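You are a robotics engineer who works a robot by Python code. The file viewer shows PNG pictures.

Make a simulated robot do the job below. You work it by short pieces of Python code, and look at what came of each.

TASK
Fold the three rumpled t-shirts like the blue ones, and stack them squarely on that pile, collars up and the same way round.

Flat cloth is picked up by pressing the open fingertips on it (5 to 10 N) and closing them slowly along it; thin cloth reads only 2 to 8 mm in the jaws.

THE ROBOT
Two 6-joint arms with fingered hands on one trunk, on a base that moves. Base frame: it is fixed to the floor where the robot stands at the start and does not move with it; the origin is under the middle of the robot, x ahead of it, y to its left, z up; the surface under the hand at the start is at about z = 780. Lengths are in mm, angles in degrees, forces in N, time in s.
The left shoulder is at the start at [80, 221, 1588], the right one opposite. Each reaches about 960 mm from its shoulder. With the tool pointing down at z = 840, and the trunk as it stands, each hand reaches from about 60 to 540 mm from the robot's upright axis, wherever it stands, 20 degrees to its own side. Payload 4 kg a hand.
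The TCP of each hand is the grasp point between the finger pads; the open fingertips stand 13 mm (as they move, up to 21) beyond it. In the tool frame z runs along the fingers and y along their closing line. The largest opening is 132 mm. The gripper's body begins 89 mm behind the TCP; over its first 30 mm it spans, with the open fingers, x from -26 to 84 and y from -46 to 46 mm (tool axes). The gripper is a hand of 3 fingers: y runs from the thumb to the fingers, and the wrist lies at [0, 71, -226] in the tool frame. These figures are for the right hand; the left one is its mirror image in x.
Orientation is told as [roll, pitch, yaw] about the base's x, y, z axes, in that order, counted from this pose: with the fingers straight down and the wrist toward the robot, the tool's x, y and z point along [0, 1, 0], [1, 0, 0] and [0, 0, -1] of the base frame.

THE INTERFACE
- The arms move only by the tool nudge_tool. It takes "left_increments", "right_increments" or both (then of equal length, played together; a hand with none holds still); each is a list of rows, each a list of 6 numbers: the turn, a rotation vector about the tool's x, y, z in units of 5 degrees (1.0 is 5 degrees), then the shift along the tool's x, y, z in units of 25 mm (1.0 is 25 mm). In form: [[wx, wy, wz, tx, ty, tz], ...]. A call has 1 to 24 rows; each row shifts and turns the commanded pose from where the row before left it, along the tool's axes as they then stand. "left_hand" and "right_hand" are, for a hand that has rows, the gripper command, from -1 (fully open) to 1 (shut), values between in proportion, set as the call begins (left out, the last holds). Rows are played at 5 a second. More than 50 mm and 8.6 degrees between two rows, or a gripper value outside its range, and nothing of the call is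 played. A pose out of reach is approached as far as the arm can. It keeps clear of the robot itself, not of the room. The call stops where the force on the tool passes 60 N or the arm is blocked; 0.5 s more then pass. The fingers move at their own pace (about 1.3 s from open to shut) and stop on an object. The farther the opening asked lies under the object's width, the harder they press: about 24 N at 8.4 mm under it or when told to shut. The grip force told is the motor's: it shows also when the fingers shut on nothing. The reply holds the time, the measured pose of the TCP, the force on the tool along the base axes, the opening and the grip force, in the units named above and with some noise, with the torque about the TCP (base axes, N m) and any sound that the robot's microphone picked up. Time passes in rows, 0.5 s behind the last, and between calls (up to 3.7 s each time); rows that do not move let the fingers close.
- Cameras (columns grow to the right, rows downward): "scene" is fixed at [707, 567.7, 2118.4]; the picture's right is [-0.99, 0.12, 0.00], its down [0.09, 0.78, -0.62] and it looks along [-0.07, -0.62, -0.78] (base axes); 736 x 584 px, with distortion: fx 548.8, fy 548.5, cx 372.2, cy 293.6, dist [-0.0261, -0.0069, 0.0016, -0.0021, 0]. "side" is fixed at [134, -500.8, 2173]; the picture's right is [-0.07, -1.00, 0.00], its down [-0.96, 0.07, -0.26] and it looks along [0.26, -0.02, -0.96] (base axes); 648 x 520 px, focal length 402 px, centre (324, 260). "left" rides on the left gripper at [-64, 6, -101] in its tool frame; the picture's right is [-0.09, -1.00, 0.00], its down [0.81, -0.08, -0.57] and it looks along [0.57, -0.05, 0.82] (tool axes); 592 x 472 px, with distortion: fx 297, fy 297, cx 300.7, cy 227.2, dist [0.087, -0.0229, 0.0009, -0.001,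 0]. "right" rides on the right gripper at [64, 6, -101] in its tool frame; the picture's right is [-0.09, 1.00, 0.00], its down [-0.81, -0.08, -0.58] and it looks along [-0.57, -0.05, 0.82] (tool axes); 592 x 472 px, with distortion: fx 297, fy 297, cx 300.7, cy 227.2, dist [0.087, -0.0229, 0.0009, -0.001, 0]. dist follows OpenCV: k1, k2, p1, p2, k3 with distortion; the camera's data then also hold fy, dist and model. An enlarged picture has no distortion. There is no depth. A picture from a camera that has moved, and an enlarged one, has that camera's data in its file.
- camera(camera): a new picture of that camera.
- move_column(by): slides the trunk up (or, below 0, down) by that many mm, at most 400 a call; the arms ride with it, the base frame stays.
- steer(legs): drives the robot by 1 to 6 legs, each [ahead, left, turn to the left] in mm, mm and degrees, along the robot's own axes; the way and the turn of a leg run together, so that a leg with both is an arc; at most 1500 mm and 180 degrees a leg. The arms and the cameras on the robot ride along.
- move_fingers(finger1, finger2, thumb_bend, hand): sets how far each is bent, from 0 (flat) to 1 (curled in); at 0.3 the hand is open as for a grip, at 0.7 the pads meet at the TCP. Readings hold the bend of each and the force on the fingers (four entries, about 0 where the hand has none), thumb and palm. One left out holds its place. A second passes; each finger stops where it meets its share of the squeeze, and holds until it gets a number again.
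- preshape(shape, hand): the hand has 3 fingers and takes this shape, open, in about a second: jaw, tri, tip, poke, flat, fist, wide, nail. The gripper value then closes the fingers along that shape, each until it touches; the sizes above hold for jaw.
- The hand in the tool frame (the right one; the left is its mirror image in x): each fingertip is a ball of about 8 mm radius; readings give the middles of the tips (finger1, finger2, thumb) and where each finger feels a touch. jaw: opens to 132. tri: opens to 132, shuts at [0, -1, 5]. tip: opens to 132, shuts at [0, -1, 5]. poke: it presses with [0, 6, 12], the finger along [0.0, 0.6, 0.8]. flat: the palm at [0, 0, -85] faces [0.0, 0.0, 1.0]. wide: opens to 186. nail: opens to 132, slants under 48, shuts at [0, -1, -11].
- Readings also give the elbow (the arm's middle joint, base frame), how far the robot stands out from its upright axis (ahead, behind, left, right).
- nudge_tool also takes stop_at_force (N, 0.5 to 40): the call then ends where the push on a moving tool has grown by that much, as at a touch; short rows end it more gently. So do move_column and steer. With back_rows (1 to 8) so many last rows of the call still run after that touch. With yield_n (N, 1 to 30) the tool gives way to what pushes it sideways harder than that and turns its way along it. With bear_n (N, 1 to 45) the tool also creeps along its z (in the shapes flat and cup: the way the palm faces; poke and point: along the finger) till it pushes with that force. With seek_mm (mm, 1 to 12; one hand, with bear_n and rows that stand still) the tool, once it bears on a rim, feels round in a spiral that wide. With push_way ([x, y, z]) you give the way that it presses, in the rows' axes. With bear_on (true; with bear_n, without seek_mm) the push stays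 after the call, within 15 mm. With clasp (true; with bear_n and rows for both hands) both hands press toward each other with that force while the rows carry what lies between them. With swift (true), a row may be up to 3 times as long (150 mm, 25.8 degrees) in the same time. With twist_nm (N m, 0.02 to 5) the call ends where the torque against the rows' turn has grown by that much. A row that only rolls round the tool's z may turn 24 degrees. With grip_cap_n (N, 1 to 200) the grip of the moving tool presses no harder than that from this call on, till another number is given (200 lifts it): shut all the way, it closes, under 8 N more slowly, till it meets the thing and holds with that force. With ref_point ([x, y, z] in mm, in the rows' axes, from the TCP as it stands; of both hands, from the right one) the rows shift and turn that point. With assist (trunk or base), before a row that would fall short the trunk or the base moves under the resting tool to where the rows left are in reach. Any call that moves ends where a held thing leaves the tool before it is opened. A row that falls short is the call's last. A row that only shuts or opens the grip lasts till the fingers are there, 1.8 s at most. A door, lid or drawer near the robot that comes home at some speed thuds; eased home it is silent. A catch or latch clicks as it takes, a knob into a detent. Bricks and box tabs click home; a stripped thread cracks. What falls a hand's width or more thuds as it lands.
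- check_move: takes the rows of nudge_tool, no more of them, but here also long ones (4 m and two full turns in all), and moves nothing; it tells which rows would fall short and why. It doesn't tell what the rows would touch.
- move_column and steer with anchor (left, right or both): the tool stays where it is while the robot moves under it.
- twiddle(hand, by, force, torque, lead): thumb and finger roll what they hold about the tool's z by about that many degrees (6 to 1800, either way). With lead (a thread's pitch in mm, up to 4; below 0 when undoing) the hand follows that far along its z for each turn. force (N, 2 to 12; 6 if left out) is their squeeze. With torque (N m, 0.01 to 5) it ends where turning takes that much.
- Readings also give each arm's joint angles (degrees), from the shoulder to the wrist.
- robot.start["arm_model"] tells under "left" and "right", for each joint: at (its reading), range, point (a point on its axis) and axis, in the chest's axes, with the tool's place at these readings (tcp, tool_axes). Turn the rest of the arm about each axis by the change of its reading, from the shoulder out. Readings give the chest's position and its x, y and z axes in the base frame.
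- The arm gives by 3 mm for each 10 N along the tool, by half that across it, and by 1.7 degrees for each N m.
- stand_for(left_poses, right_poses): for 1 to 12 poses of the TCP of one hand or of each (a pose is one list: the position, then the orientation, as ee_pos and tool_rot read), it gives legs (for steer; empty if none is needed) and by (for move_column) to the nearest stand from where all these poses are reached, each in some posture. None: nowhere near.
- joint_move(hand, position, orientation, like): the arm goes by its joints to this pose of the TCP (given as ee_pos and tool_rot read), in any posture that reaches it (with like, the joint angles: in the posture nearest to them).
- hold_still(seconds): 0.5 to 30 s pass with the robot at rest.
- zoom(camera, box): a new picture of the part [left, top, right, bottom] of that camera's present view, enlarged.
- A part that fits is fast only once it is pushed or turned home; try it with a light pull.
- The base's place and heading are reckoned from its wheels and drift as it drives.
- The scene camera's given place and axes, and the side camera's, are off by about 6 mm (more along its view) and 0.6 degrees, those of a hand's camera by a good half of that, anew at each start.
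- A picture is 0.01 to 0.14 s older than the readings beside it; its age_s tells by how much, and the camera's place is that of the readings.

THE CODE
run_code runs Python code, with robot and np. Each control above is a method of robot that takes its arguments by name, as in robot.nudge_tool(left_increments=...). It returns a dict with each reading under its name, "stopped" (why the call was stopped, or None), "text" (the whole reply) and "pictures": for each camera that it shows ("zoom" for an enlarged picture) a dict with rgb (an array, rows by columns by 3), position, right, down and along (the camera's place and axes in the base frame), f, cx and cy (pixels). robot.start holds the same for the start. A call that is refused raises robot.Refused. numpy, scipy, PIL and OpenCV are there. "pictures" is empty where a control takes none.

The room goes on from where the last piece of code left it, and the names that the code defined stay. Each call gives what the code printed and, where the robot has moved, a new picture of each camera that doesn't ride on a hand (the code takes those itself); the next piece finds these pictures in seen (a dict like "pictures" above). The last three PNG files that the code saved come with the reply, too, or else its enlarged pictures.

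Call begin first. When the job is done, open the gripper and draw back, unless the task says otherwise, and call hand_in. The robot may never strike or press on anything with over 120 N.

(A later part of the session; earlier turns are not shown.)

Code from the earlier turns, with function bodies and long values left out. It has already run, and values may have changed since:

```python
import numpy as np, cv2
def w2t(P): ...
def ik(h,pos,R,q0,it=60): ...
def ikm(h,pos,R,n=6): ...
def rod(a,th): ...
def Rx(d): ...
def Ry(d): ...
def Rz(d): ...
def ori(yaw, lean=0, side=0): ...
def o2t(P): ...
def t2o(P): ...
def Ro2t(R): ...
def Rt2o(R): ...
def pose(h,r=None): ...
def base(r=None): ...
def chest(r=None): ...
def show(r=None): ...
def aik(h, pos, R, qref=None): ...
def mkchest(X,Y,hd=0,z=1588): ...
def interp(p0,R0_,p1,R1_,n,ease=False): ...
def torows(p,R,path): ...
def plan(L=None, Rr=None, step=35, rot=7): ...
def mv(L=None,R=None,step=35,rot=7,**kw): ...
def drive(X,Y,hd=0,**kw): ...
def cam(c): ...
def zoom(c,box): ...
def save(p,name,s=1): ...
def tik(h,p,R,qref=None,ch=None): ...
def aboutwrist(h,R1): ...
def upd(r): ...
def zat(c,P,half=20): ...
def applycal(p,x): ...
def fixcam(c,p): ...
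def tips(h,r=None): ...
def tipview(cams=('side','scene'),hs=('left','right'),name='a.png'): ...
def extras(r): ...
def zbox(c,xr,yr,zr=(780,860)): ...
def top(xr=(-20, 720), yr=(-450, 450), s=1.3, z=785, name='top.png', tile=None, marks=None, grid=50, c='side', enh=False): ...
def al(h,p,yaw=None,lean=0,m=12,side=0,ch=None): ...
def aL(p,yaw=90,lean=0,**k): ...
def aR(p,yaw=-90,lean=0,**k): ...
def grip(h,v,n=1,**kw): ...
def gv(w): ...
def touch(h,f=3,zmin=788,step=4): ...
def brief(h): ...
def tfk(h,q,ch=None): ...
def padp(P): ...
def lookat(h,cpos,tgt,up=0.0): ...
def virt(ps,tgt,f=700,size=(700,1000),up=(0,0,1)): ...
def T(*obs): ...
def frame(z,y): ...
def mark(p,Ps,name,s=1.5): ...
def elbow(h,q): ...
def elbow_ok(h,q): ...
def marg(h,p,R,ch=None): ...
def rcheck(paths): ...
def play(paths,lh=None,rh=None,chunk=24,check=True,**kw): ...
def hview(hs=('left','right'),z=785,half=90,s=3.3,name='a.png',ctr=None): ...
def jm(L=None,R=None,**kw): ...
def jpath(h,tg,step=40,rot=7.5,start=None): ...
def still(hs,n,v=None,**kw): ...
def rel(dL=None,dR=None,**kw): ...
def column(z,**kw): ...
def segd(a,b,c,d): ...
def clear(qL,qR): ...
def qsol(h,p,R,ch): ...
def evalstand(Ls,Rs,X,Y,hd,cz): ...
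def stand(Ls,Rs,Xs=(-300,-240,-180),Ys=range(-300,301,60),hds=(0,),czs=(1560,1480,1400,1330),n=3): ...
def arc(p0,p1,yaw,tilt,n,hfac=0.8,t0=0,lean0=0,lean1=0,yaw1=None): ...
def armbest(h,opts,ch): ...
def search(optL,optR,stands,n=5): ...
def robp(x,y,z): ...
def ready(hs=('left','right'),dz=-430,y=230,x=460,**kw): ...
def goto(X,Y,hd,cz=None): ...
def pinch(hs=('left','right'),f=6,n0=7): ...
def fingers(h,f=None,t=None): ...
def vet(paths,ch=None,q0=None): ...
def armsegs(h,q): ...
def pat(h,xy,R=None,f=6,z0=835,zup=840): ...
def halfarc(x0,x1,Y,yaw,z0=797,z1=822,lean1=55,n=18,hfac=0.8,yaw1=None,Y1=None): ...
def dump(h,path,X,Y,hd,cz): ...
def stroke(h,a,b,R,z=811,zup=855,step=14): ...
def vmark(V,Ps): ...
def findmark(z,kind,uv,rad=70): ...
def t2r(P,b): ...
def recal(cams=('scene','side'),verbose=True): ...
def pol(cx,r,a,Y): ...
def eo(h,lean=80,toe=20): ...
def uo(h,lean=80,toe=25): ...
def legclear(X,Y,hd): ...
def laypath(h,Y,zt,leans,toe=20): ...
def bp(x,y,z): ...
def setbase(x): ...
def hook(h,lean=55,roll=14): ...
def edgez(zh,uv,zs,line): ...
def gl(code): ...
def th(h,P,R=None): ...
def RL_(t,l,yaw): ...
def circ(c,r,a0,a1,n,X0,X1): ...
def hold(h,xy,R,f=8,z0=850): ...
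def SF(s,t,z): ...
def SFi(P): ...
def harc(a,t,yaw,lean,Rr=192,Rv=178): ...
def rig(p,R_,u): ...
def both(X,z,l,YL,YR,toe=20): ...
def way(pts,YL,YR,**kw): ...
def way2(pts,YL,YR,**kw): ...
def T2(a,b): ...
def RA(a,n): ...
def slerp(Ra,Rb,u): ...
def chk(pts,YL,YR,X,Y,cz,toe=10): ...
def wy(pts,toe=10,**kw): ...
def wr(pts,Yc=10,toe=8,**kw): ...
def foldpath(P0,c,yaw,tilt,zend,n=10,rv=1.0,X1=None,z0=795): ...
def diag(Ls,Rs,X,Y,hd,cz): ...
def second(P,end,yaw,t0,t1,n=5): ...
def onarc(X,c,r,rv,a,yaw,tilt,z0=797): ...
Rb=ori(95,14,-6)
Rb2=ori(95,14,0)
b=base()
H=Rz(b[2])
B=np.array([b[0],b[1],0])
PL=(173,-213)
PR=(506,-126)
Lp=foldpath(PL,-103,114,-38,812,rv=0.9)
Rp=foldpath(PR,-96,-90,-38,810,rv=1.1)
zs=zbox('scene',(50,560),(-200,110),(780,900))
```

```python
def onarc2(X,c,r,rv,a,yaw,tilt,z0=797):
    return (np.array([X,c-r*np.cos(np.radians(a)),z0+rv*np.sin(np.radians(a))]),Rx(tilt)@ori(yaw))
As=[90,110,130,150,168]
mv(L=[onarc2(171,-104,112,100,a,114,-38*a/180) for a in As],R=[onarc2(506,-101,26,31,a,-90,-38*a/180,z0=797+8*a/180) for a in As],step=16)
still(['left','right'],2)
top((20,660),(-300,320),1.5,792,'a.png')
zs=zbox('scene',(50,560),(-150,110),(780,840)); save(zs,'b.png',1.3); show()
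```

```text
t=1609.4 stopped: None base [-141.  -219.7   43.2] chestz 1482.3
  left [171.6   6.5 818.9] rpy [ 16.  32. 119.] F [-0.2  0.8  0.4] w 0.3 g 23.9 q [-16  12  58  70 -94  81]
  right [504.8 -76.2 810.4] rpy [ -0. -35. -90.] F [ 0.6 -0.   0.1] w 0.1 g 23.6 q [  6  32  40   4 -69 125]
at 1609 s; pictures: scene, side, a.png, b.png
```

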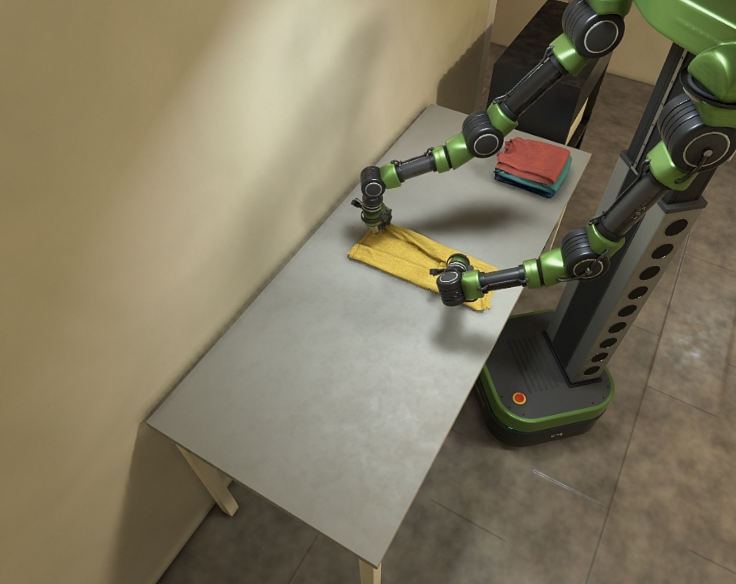

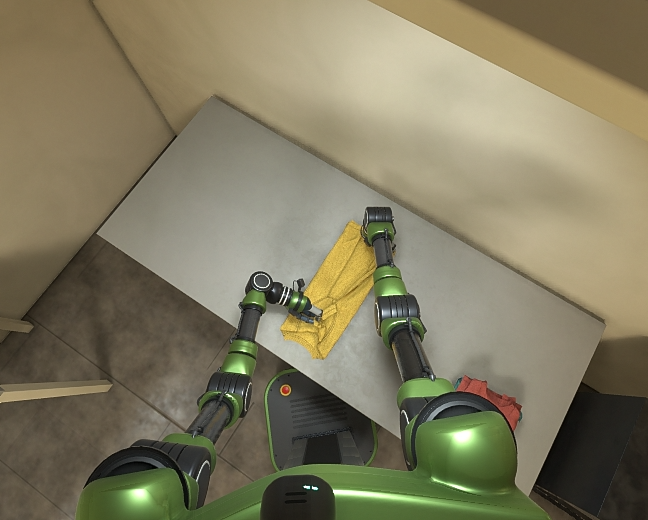

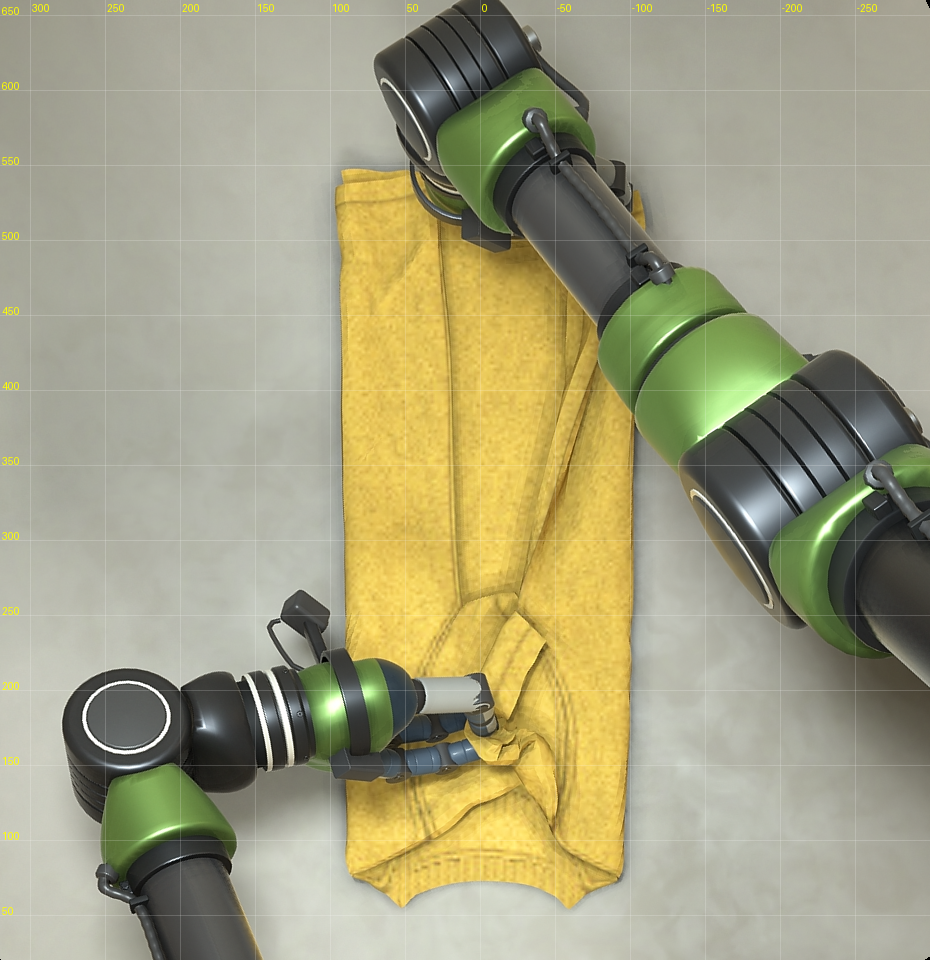

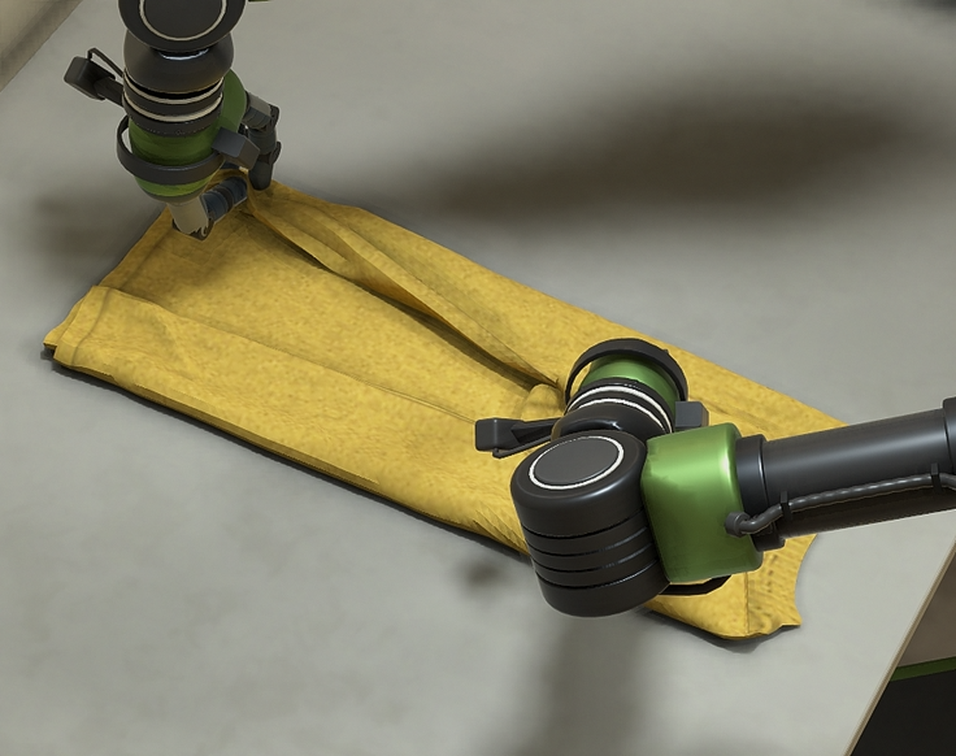

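```python
mv(L=[((171,6,816),None)],R=[((505,-74,811),None)],step=6)
grip(['left','right'],gv(24),4)
pL=pose('left')[0]; pR=pose('right')[0]
mv(R=[(pR+[0,14,24],None),(pR+[0,0,70],Rx(-15)@ori(-90)),((500,-220,930),ori(-90))],L=[(pL+[0,14,24],None),(pL+[0,30,70],Rx(-15)@ori(114)),((110,120,950),ori(114))],step=16)
top((20,660),(-300,320),1.5,792,'a.png')
zs=zbox('scene',(50,560),(-150,110),(780,840)); save(zs,'b.png',1.3)
```

```text
at 1616 s; pictures: scene, side, a.png, b.png
```

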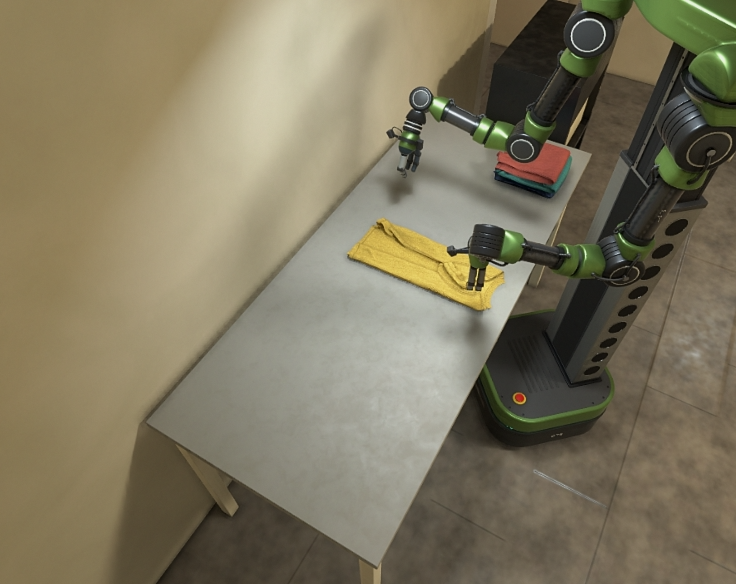

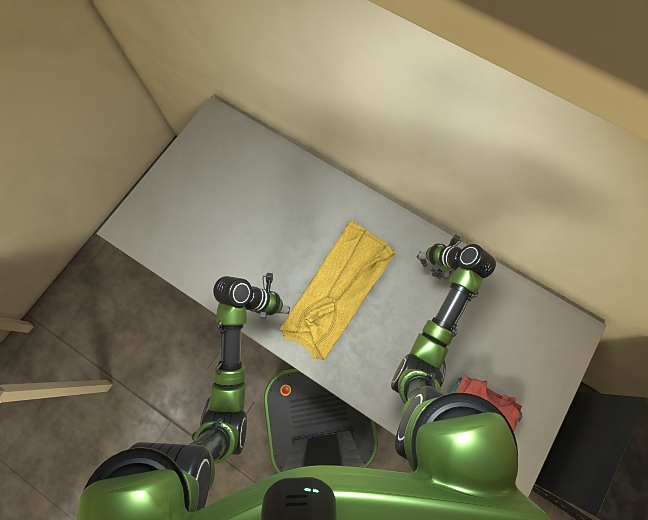

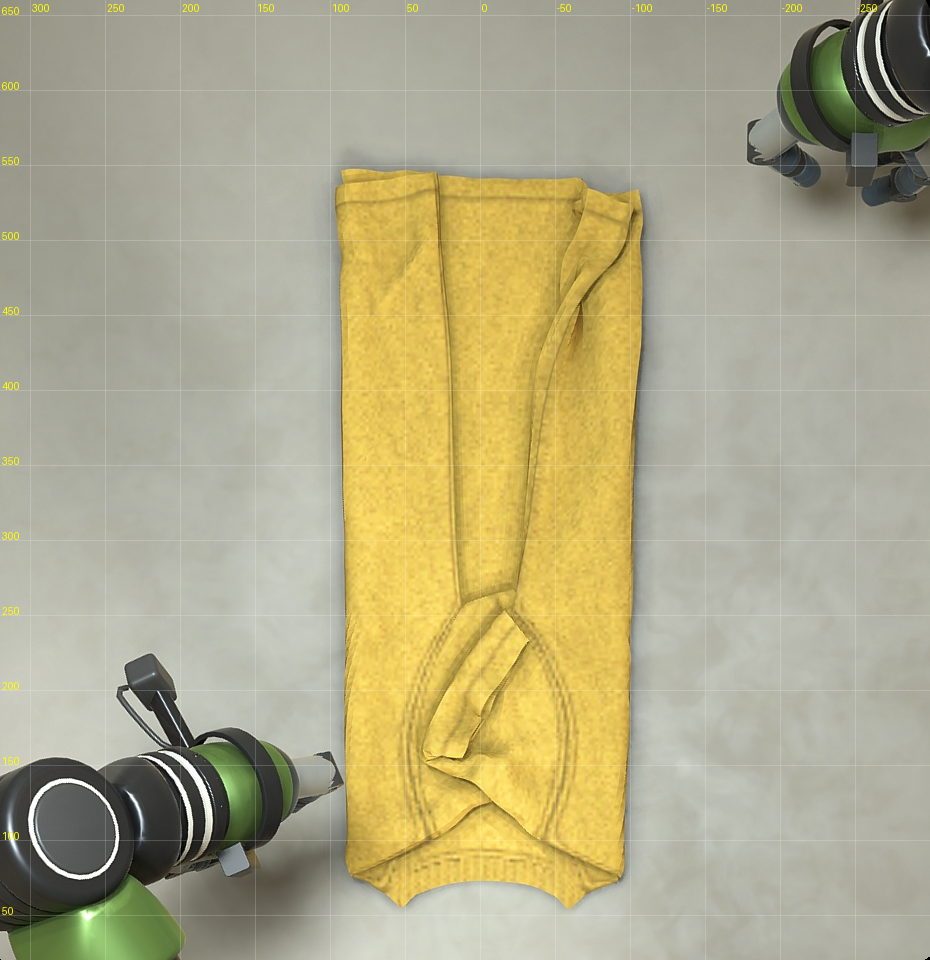

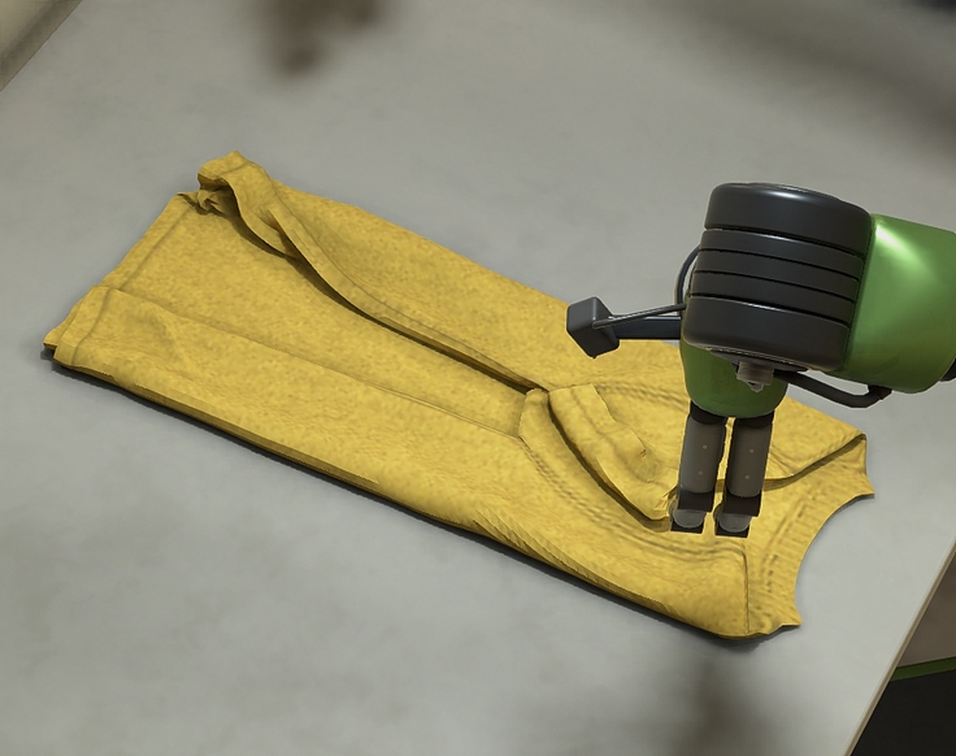

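```python
Rb=ori(-90,6,-10)
mv(R=[((500,-135,880),Rb)],rh=1)
stroke('right',(500,-125),(503,-20),Rb,z=815,step=10); brief('right')
mv(R=[((490,-60,880),Rb)])
zs=zbox('scene',(350,560),(-150,110),(780,840)); save(zs,'b.png',1.3)
hold('right',(325,-72),ori(-90),f=8)
Rl=ori(114,0,-15)
mv(L=[((190,-30,880),Rl)],lh=1)
stroke('left',(200,-42),(205,62),Rl,z=813,step=10); brief('left')
mv(L=[((180,90,880),Rl),((110,120,950),ori(114))])
mv(R=[((325,-72,840),None),((400,-220,930),ori(-90))])
top((20,660),(-300,320),1.5,792,'a.png')
```

```text
right t 1622.1 [502.3  -9.2 839.6] F [-0.9  0.8 -0.8] w 0.2 g 24.0 [0.0, 0.0, 0.1, 0.1, 0.0, 0.0]
  EXTRA {'right_still pressing with': 8}
    right t 1631.2 [325.3 -69.3 794.8] F [-0.1 -1.3  7.8] w 0.2 g 24.5 [0.0, 0.0, 0.0, 0.1, 0.0, 0.0]
  EXTRA {'right_still pressing with': 8}
  EXTRA {'right_still pressing with': 8}
  EXTRA {'right_still pressing with': 8}
    left t 1637.6 [205.6  72.8 836.8] F [0.2 0.1 0.6] w 0.0 g 23.7 [0.1, 0.1, 0.0, 0.0, 0.0, 0.1]
  EXTRA {'right_still pressing with': 8}
at 1647 s; pictures: scene, side, b.png, a.png
```

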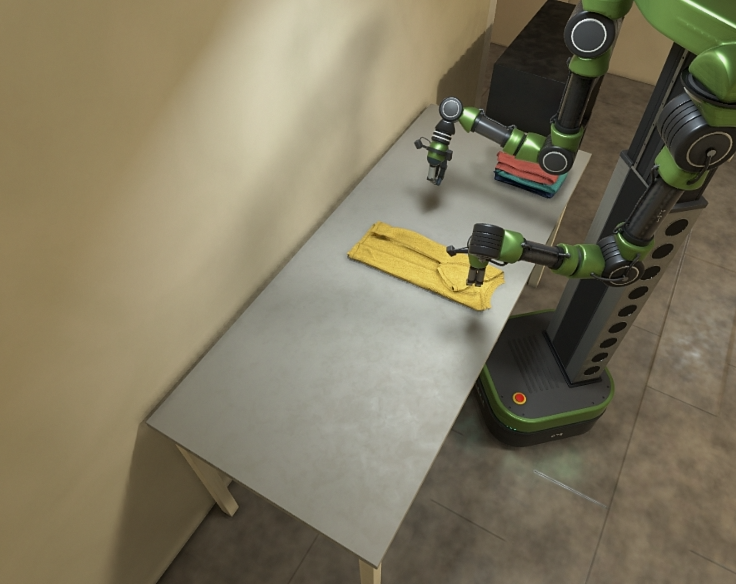

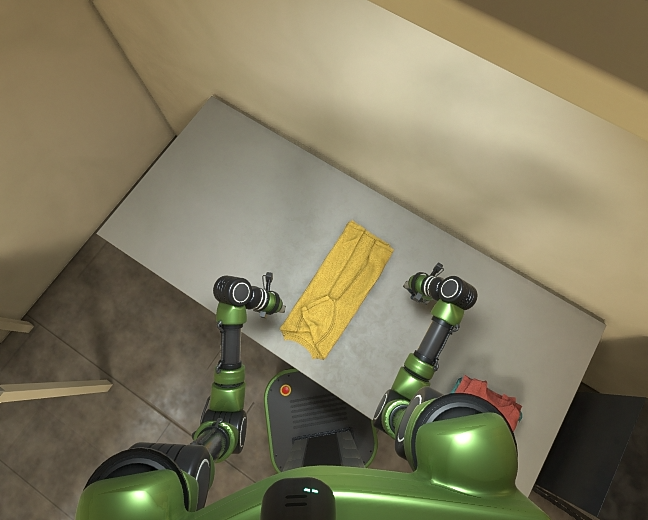

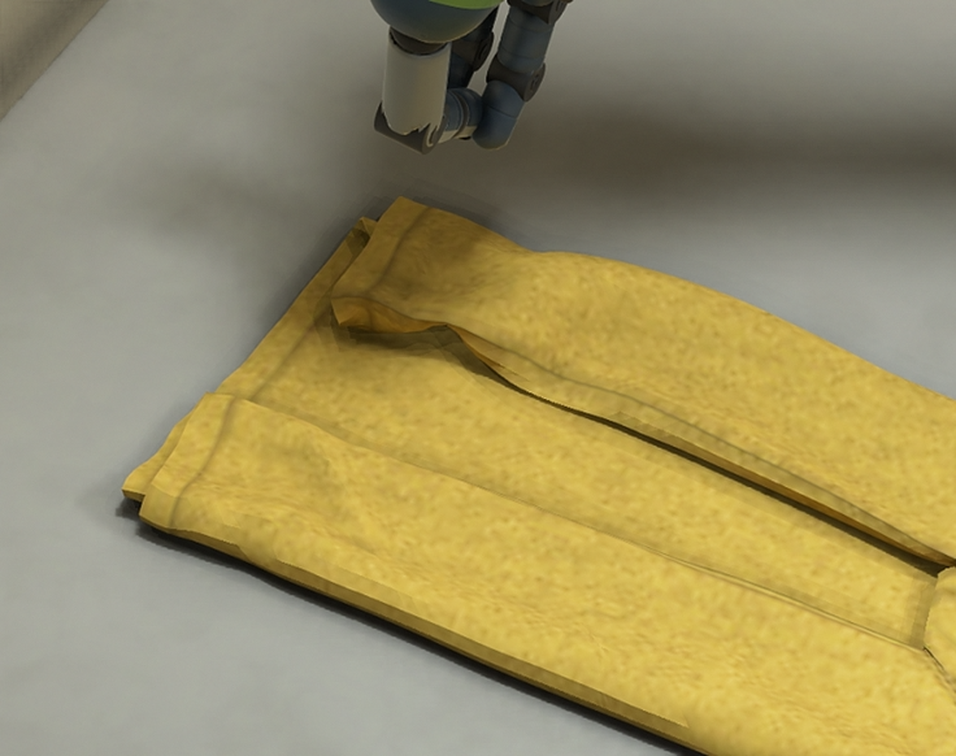

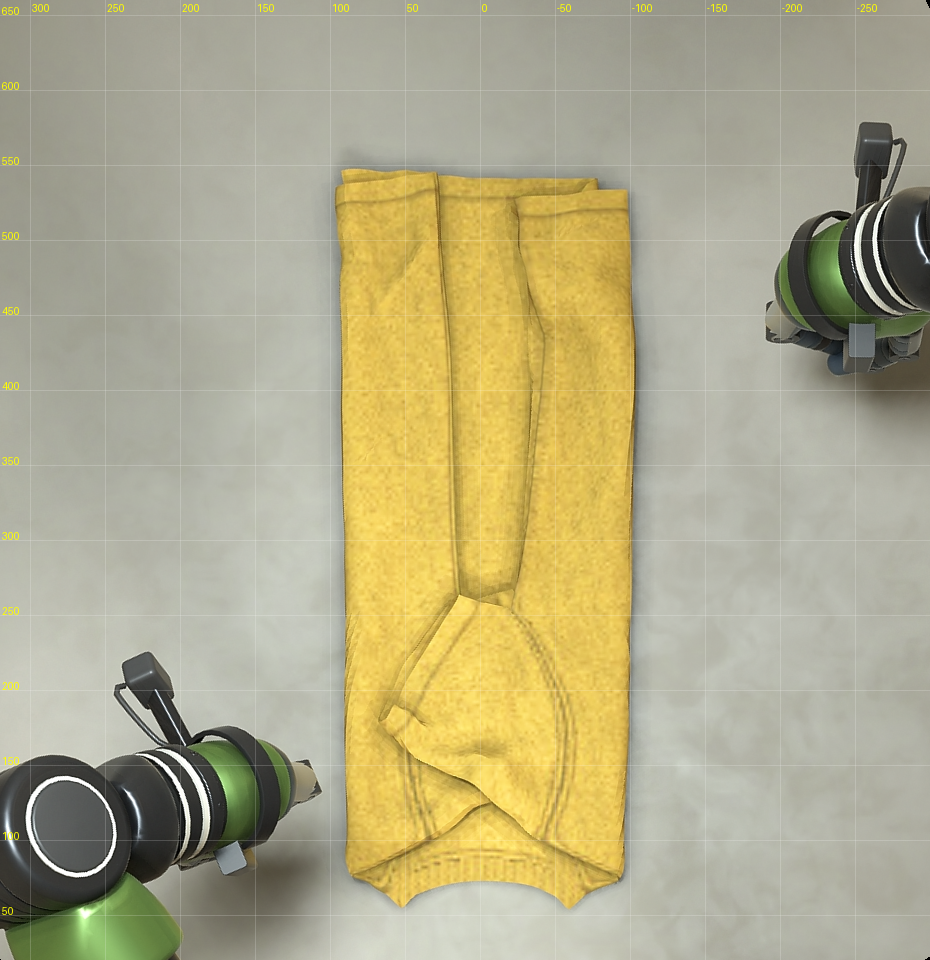

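```python
hold('right',(300,-40),ori(-90),f=8)
stroke('left',(178,-12),(128,32),Rl,z=811,step=10)
mv(L=[((130,70,880),Rl),((110,120,950),ori(114))])
mv(R=[((300,-40,840),None),((400,-220,930),ori(-90))])
top((20,660),(-300,320),1.5,792,'a.png')
def hp(a,t,yaw,lean,Xc=317,Rr=193,Rv=178,Yc=-3): return (np.array([Xc+Rr*np.cos(np.radians(a)),Yc+t,794+Rv*np.sin(np.radians(a))]),ori(yaw,lean))
for yaw in (138,148,158):
  for t in (62,68):
    for X,cz in ((-150,1440),(-190,1400),(-220,1380)):
        A=[(0,0),(30,6),(60,15),(90,25)]
        r1=evalstand([hp(a,t,yaw,l) for a,l in A],[hp(a,-t,-yaw,l) for a,l in A],X,-3,0,cz)
        A=[(90,25),(120,36),(150,46),(170,50)]
        r2=evalstand([hp(a,t,yaw,l) for a,l in A],[hp(a,-t,-yaw,l) for a,l in A],-400,-3,0,cz)
        print(yaw,t,X,cz,np.round(r1),np.round(r2))
```

```text
EXTRA {'right_still pressing with': 8}
    right t 1655.6 [299.1 -39.1 795.2] F [ 0.5 -2.1  8.4] w 0.2 g 24.3 [0.0, 0.0, 0.0, 0.0, 0.0, 0.0]
  EXTRA {'right_still pressing with': 8}
  EXTRA {'right_still pressing with': 8}
  EXTRA {'right_still pressing with': 8}
138 62 -150 1440 [17. 40.] [-1  0]
138 62 -190 1400 [19. 40.] [-1  0]
138 62 -220 1380 [20. 40.] [-1  0]
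138 68 -150 1440 [18. 52.] [-1  0]
138 68 -190 1400 [20. 52.] [-1  0]
138 68 -220 1380 [21. 52.] [-1  0]
148 62 -150 1440 [ 1. 40.] [-1  0]
148 62 -190 1400 [ 5. 40.] [-1  0]
148 62 -220 1380 [ 7. 40.] [-1  0]
148 68 -150 1440 [ 2. 52.] [-1  0]
148 68 -190 1400 [ 6. 52.] [-1  0]
148 68 -220 1380 [ 8. 52.] [-1  0]
158 62 -150 1440 [-1  0] [-1  0]
158 62 -190 1400 [-1  0] [-1  0]
158 62 -220 1380 [-1  0] [-1  0]
158 68 -150 1440 [-1  0] [-1  0]
158 68 -190 1400 [-1  0] [-1  0]
158 68 -220 1380 [-1  0] [-1  0]
at 1671 s; pictures: scene, side, a.png
```

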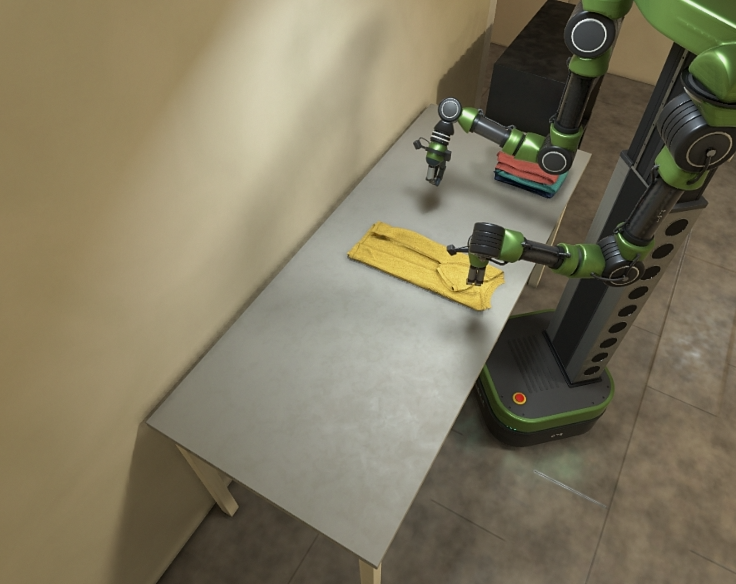

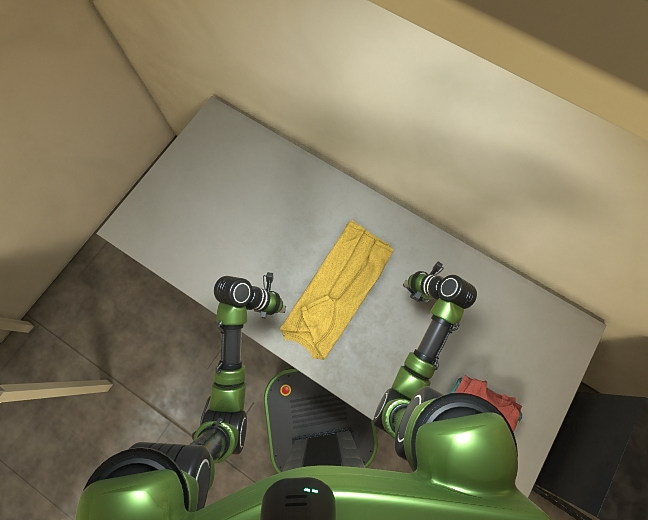

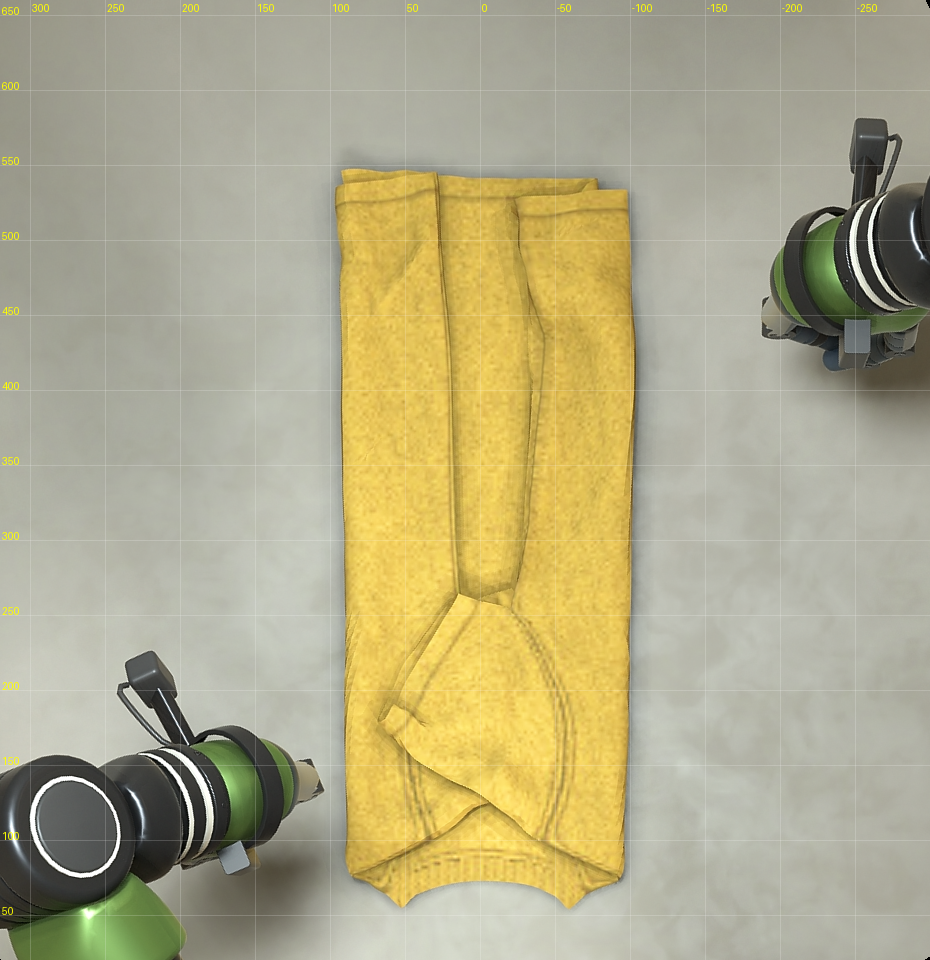

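```python
A=[(0,0),(30,6),(60,15),(90,25)]
diag([hp(a,66,138,l) for a,l in A],[],-190,-3,0,1400)
for X,cz in ((-340,1400),(-340,1330),(-400,1330)):
  for yw in ((138,138,138,138),(138,128,120,115),(138,145,150,155)):
    A=[(90,25),(120,36),(150,46),(170,50)]
    print(X,cz,yw,np.round(evalstand([hp(a,66,y,l) for (a,l),y in zip(A,yw)],[hp(a,-66,-y,l) for (a,l),y in zip(A,yw)],X,-3,0,cz)))
diag([hp(a,66,138,l) for a,l in A],[],-340,-3,0,1330)
print(ori(138,40).round(2), (Ry(-40)@ori(138)).round(2))
```

```text
left [510.  63. 794.] [-11.  34.   0.  47.  26. -49. 137.] 35.0
left [484.  63. 883.] [-12.  23.   0.  78.  20. -62. 145.] 26.8
left [414.  63. 948.] [-15.  10.   0. 106.  16. -67. 149.] 22.7
left [317.  63. 972.] [-21.  -8.   0. 127.   9. -59. 152.] 19.7
-340 1400 (138, 138, 138, 138) [-1  0]
-340 1400 (138, 128, 120, 115) [ 6. 48.]
-340 1400 (138, 145, 150, 155) [-1  0]
-340 1330 (138, 138, 138, 138) [-1  0]
-340 1330 (138, 128, 120, 115) [14. 48.]
-340 1330 (138, 145, 150, 155) [-1  0]
-400 1330 (138, 138, 138, 138) [ 1. 48.]
-400 1330 (138, 128, 120, 115) [19. 48.]
-400 1330 (138, 145, 150, 155) [-1  0]
left [317.  63. 972.] [-14.  17.   0. 109.  15. -68. 148.] 24.4
left [221.  63. 948.] [-20.  -4.   0. 126.   9. -52. 147.] 21.0
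left [150.  63. 883.] [-27. -22.   0. 125.  -3. -23. 154.] 15.3
left [127.  63. 825.] [ -31.  -27.    0.  115.  -42.   -8. -169.] 0.3
[[-0.51 -0.57  0.64]
 [-0.74  0.67  0.  ]
 [-0.43 -0.48 -0.77]] [[-0.51 -0.57  0.64]
 [-0.74  0.67  0.  ]
 [-0.43 -0.48 -0.77]]
at 1671 s; pictures: none, as the robot has not moved
```

```python
for X,cz in ((-420,1330),(-450,1330),(-450,1300),(-480,1300)):
  for yw in ((138,138,138,138),(138,134,130,128)):
    A=[(90,25),(120,36),(150,46),(170,50)]
    print(X,cz,yw,np.round(evalstand([hp(a,66,y,l) for (a,l),y in zip(A,yw)],[hp(a,-66,-y,l) for (a,l),y in zip(A,yw)],X,-3,0,cz)))
b=base(); H=Rz(b[2]); B=np.array([b[0],b[1],0])
jm(L=(B+H@np.array([520,170,1030]),H@ori(120,10)),R=(B+H@np.array([520,-170,1030]),H@ori(-120,10)))
goto(-200,-3,0,1390); recal(); print(base())
jm(L=((508,63,865),ori(138)),R=((505,-66,865),ori(-138)),lh=gv(36),rh=gv(36))
hview(z=789,half=90,s=3.6,name='a.png')
tipview(name='b.png')
show()
```

```text
-420 1330 (138, 138, 138, 138) [ 2. 48.]
-420 1330 (138, 134, 130, 128) [10. 48.]
-450 1330 (138, 138, 138, 138) [ 3. 48.]
-450 1330 (138, 134, 130, 128) [11. 48.]
-450 1300 (138, 138, 138, 138) [ 8. 48.]
-450 1300 (138, 134, 130, 128) [15. 48.]
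-480 1300 (138, 138, 138, 138) [ 9. 48.]
-480 1300 (138, 134, 130, 128) [16. 48.]
recal ['red', 'led'] [-4.53 -0.9  -0.06]
[-199.92802738   -3.92023767   -0.29069597]
t=1685.2 stopped: None base [-199.9   -3.9   -0.3] chestz 1391.3
  left [508.6  63.1 864.8] rpy [  0.   0. 138.] F [ 0.1  0.4 -0.2] w 35.0 g 0.0 q [-10  34  61  23 -61 143]
  right [505.2 -66.  864.2] rpy [   0.    0. -138.] F [ 0.2 -0.5  0.3] w 35.9 g 0.0 q [-11  33  62  22 -61 144]
at 1685 s; pictures: scene, side, a.png, b.png
```

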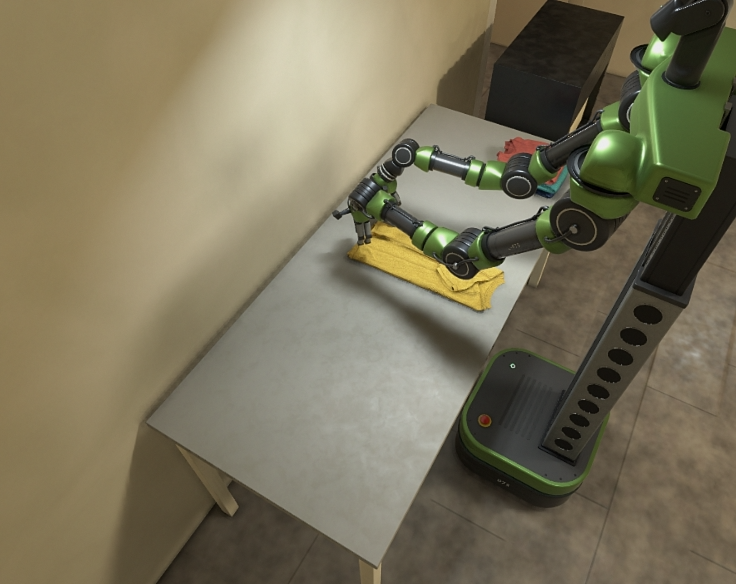

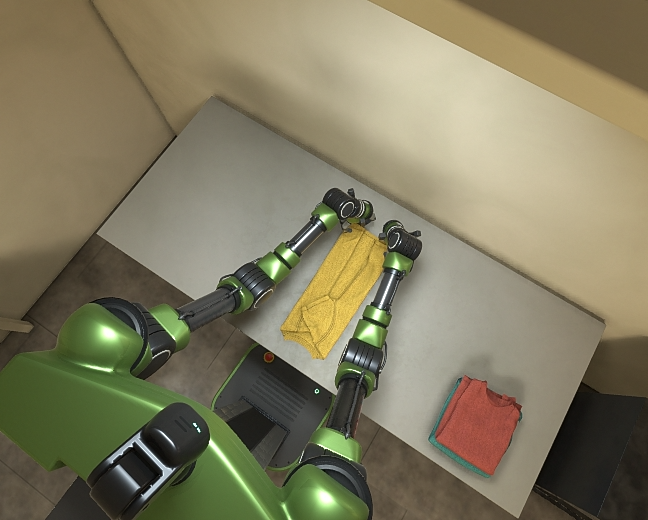

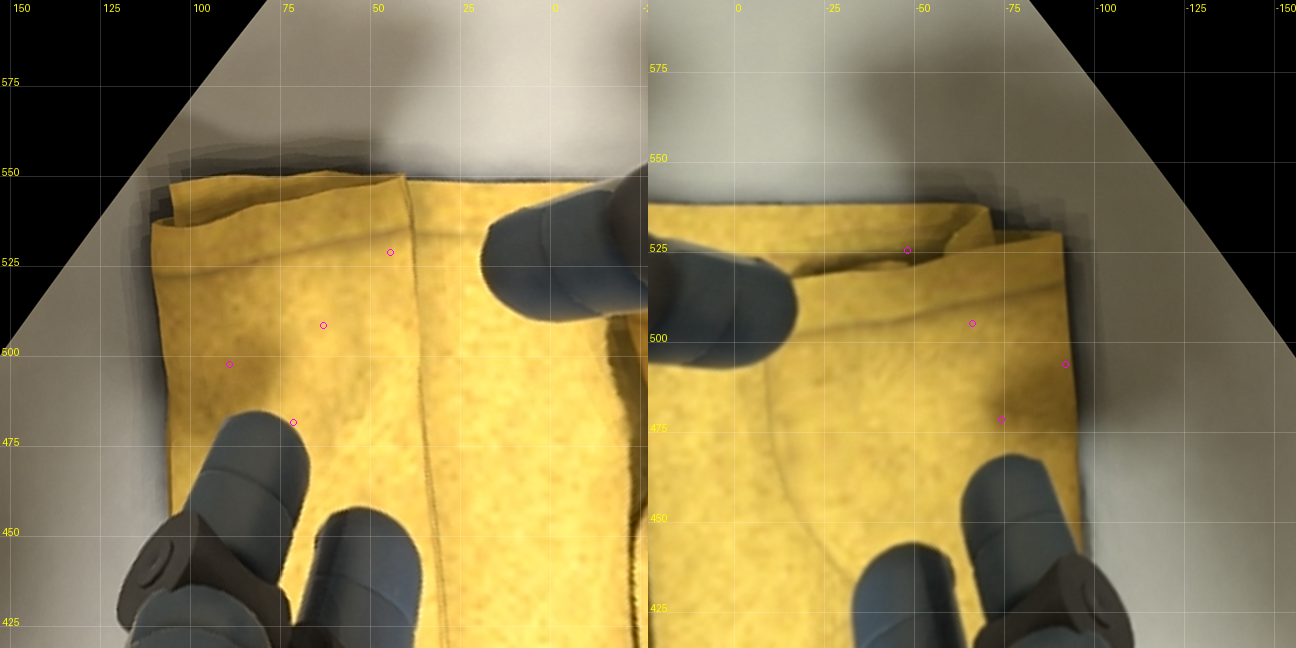

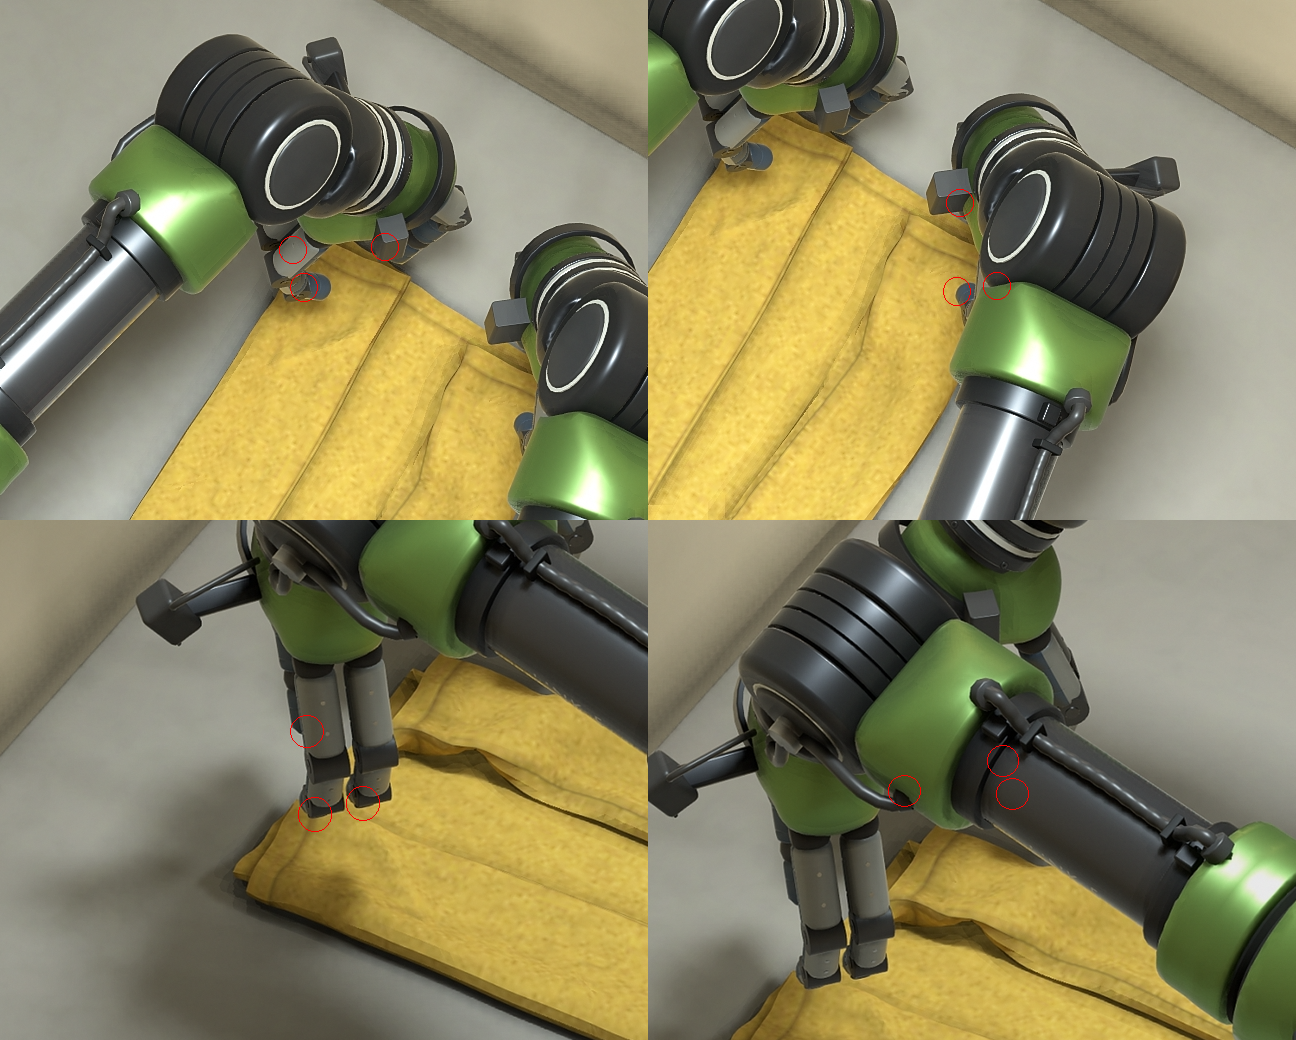

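```python
b=base(); setbase((b[0],b[1],b[2]-0.65))
PL=(510,67); PR=(503,-68)
mv(L=[((*PL,835),ori(138)),((*PL,808),ori(138))],R=[((*PR,835),ori(-138)),((*PR,808),ori(-138))],step=14)
pinch(('left','right'),7,n0=9)
top((20,660),(-300,320),1.2,792,'c.png')
Xc=315
def hq(a,P,yaw,lean,Rv=176,dY=0): return (np.array([Xc+(P[0]-Xc)*np.cos(np.radians(a)),P[1]+dY,796+Rv*np.sin(np.radians(a))]),ori(yaw,lean))
A=[(10,2),(25,5),(45,10),(65,17),(85,24)]
mv(L=[hq(a,PL,138,l,dY=-2*a/90) for a,l in A],R=[hq(a,PR,-138,l,dY=-1*a/90) for a,l in A],step=20)
still(['left','right'],2); show()
zs=zbox('scene',(50,450),(-120,120),(780,1000)); save(zs,'a.png',1.3)
save(np.hstack([cam('left')['rgb'],cam('right')['rgb']]),'b.png',1.2)
```

```text
left t 1689.8 [509.7  64.8 796.8] F [-0.7  0.6  7.7] w 37.2 g 0.1 [0.0, 0.0, 0.1, 0.1, 0.0, 0.0]
    right t 1689.8 [503.4 -67.8 797.1] F [-1.2  0.1  7.9] w 34.9 g 0.1 [0.0, 0.0, 0.1, 0.1, 0.0, 0.0]
    left t 1691.9 [510.   65.8 797.7] F [-1.   0.7  8.4] w 0.1 g 3.7 [0.0, 0.1, 0.0, 0.0, 0.0, 0.1]
    right t 1691.9 [502.9 -67.9 797. ] F [-0.6 -0.3  6.4] w 0.1 g 24.1 [0.0, 0.0, 0.0, 0.0, 0.1, 0.0]
t=1697.1 stopped: None base [-199.9   -3.9   -0.9] chestz 1390.9
  left [331.7  64.7 968.4] rpy [-17.  17. 136.] F [-0.  -0.1  0.3] w 0.6 g 23.9 q [-18  -4 124  10 -61 151]
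  right [331.8 -70.4 967.2] rpy [  17.   17. -135.] F [-0.3 -0.3  0. ] w 0.1 g 24.7 q [-20  -3 123  10 -62 151]
at 1697 s; pictures: scene, side, c.png, a.png, b.png
```

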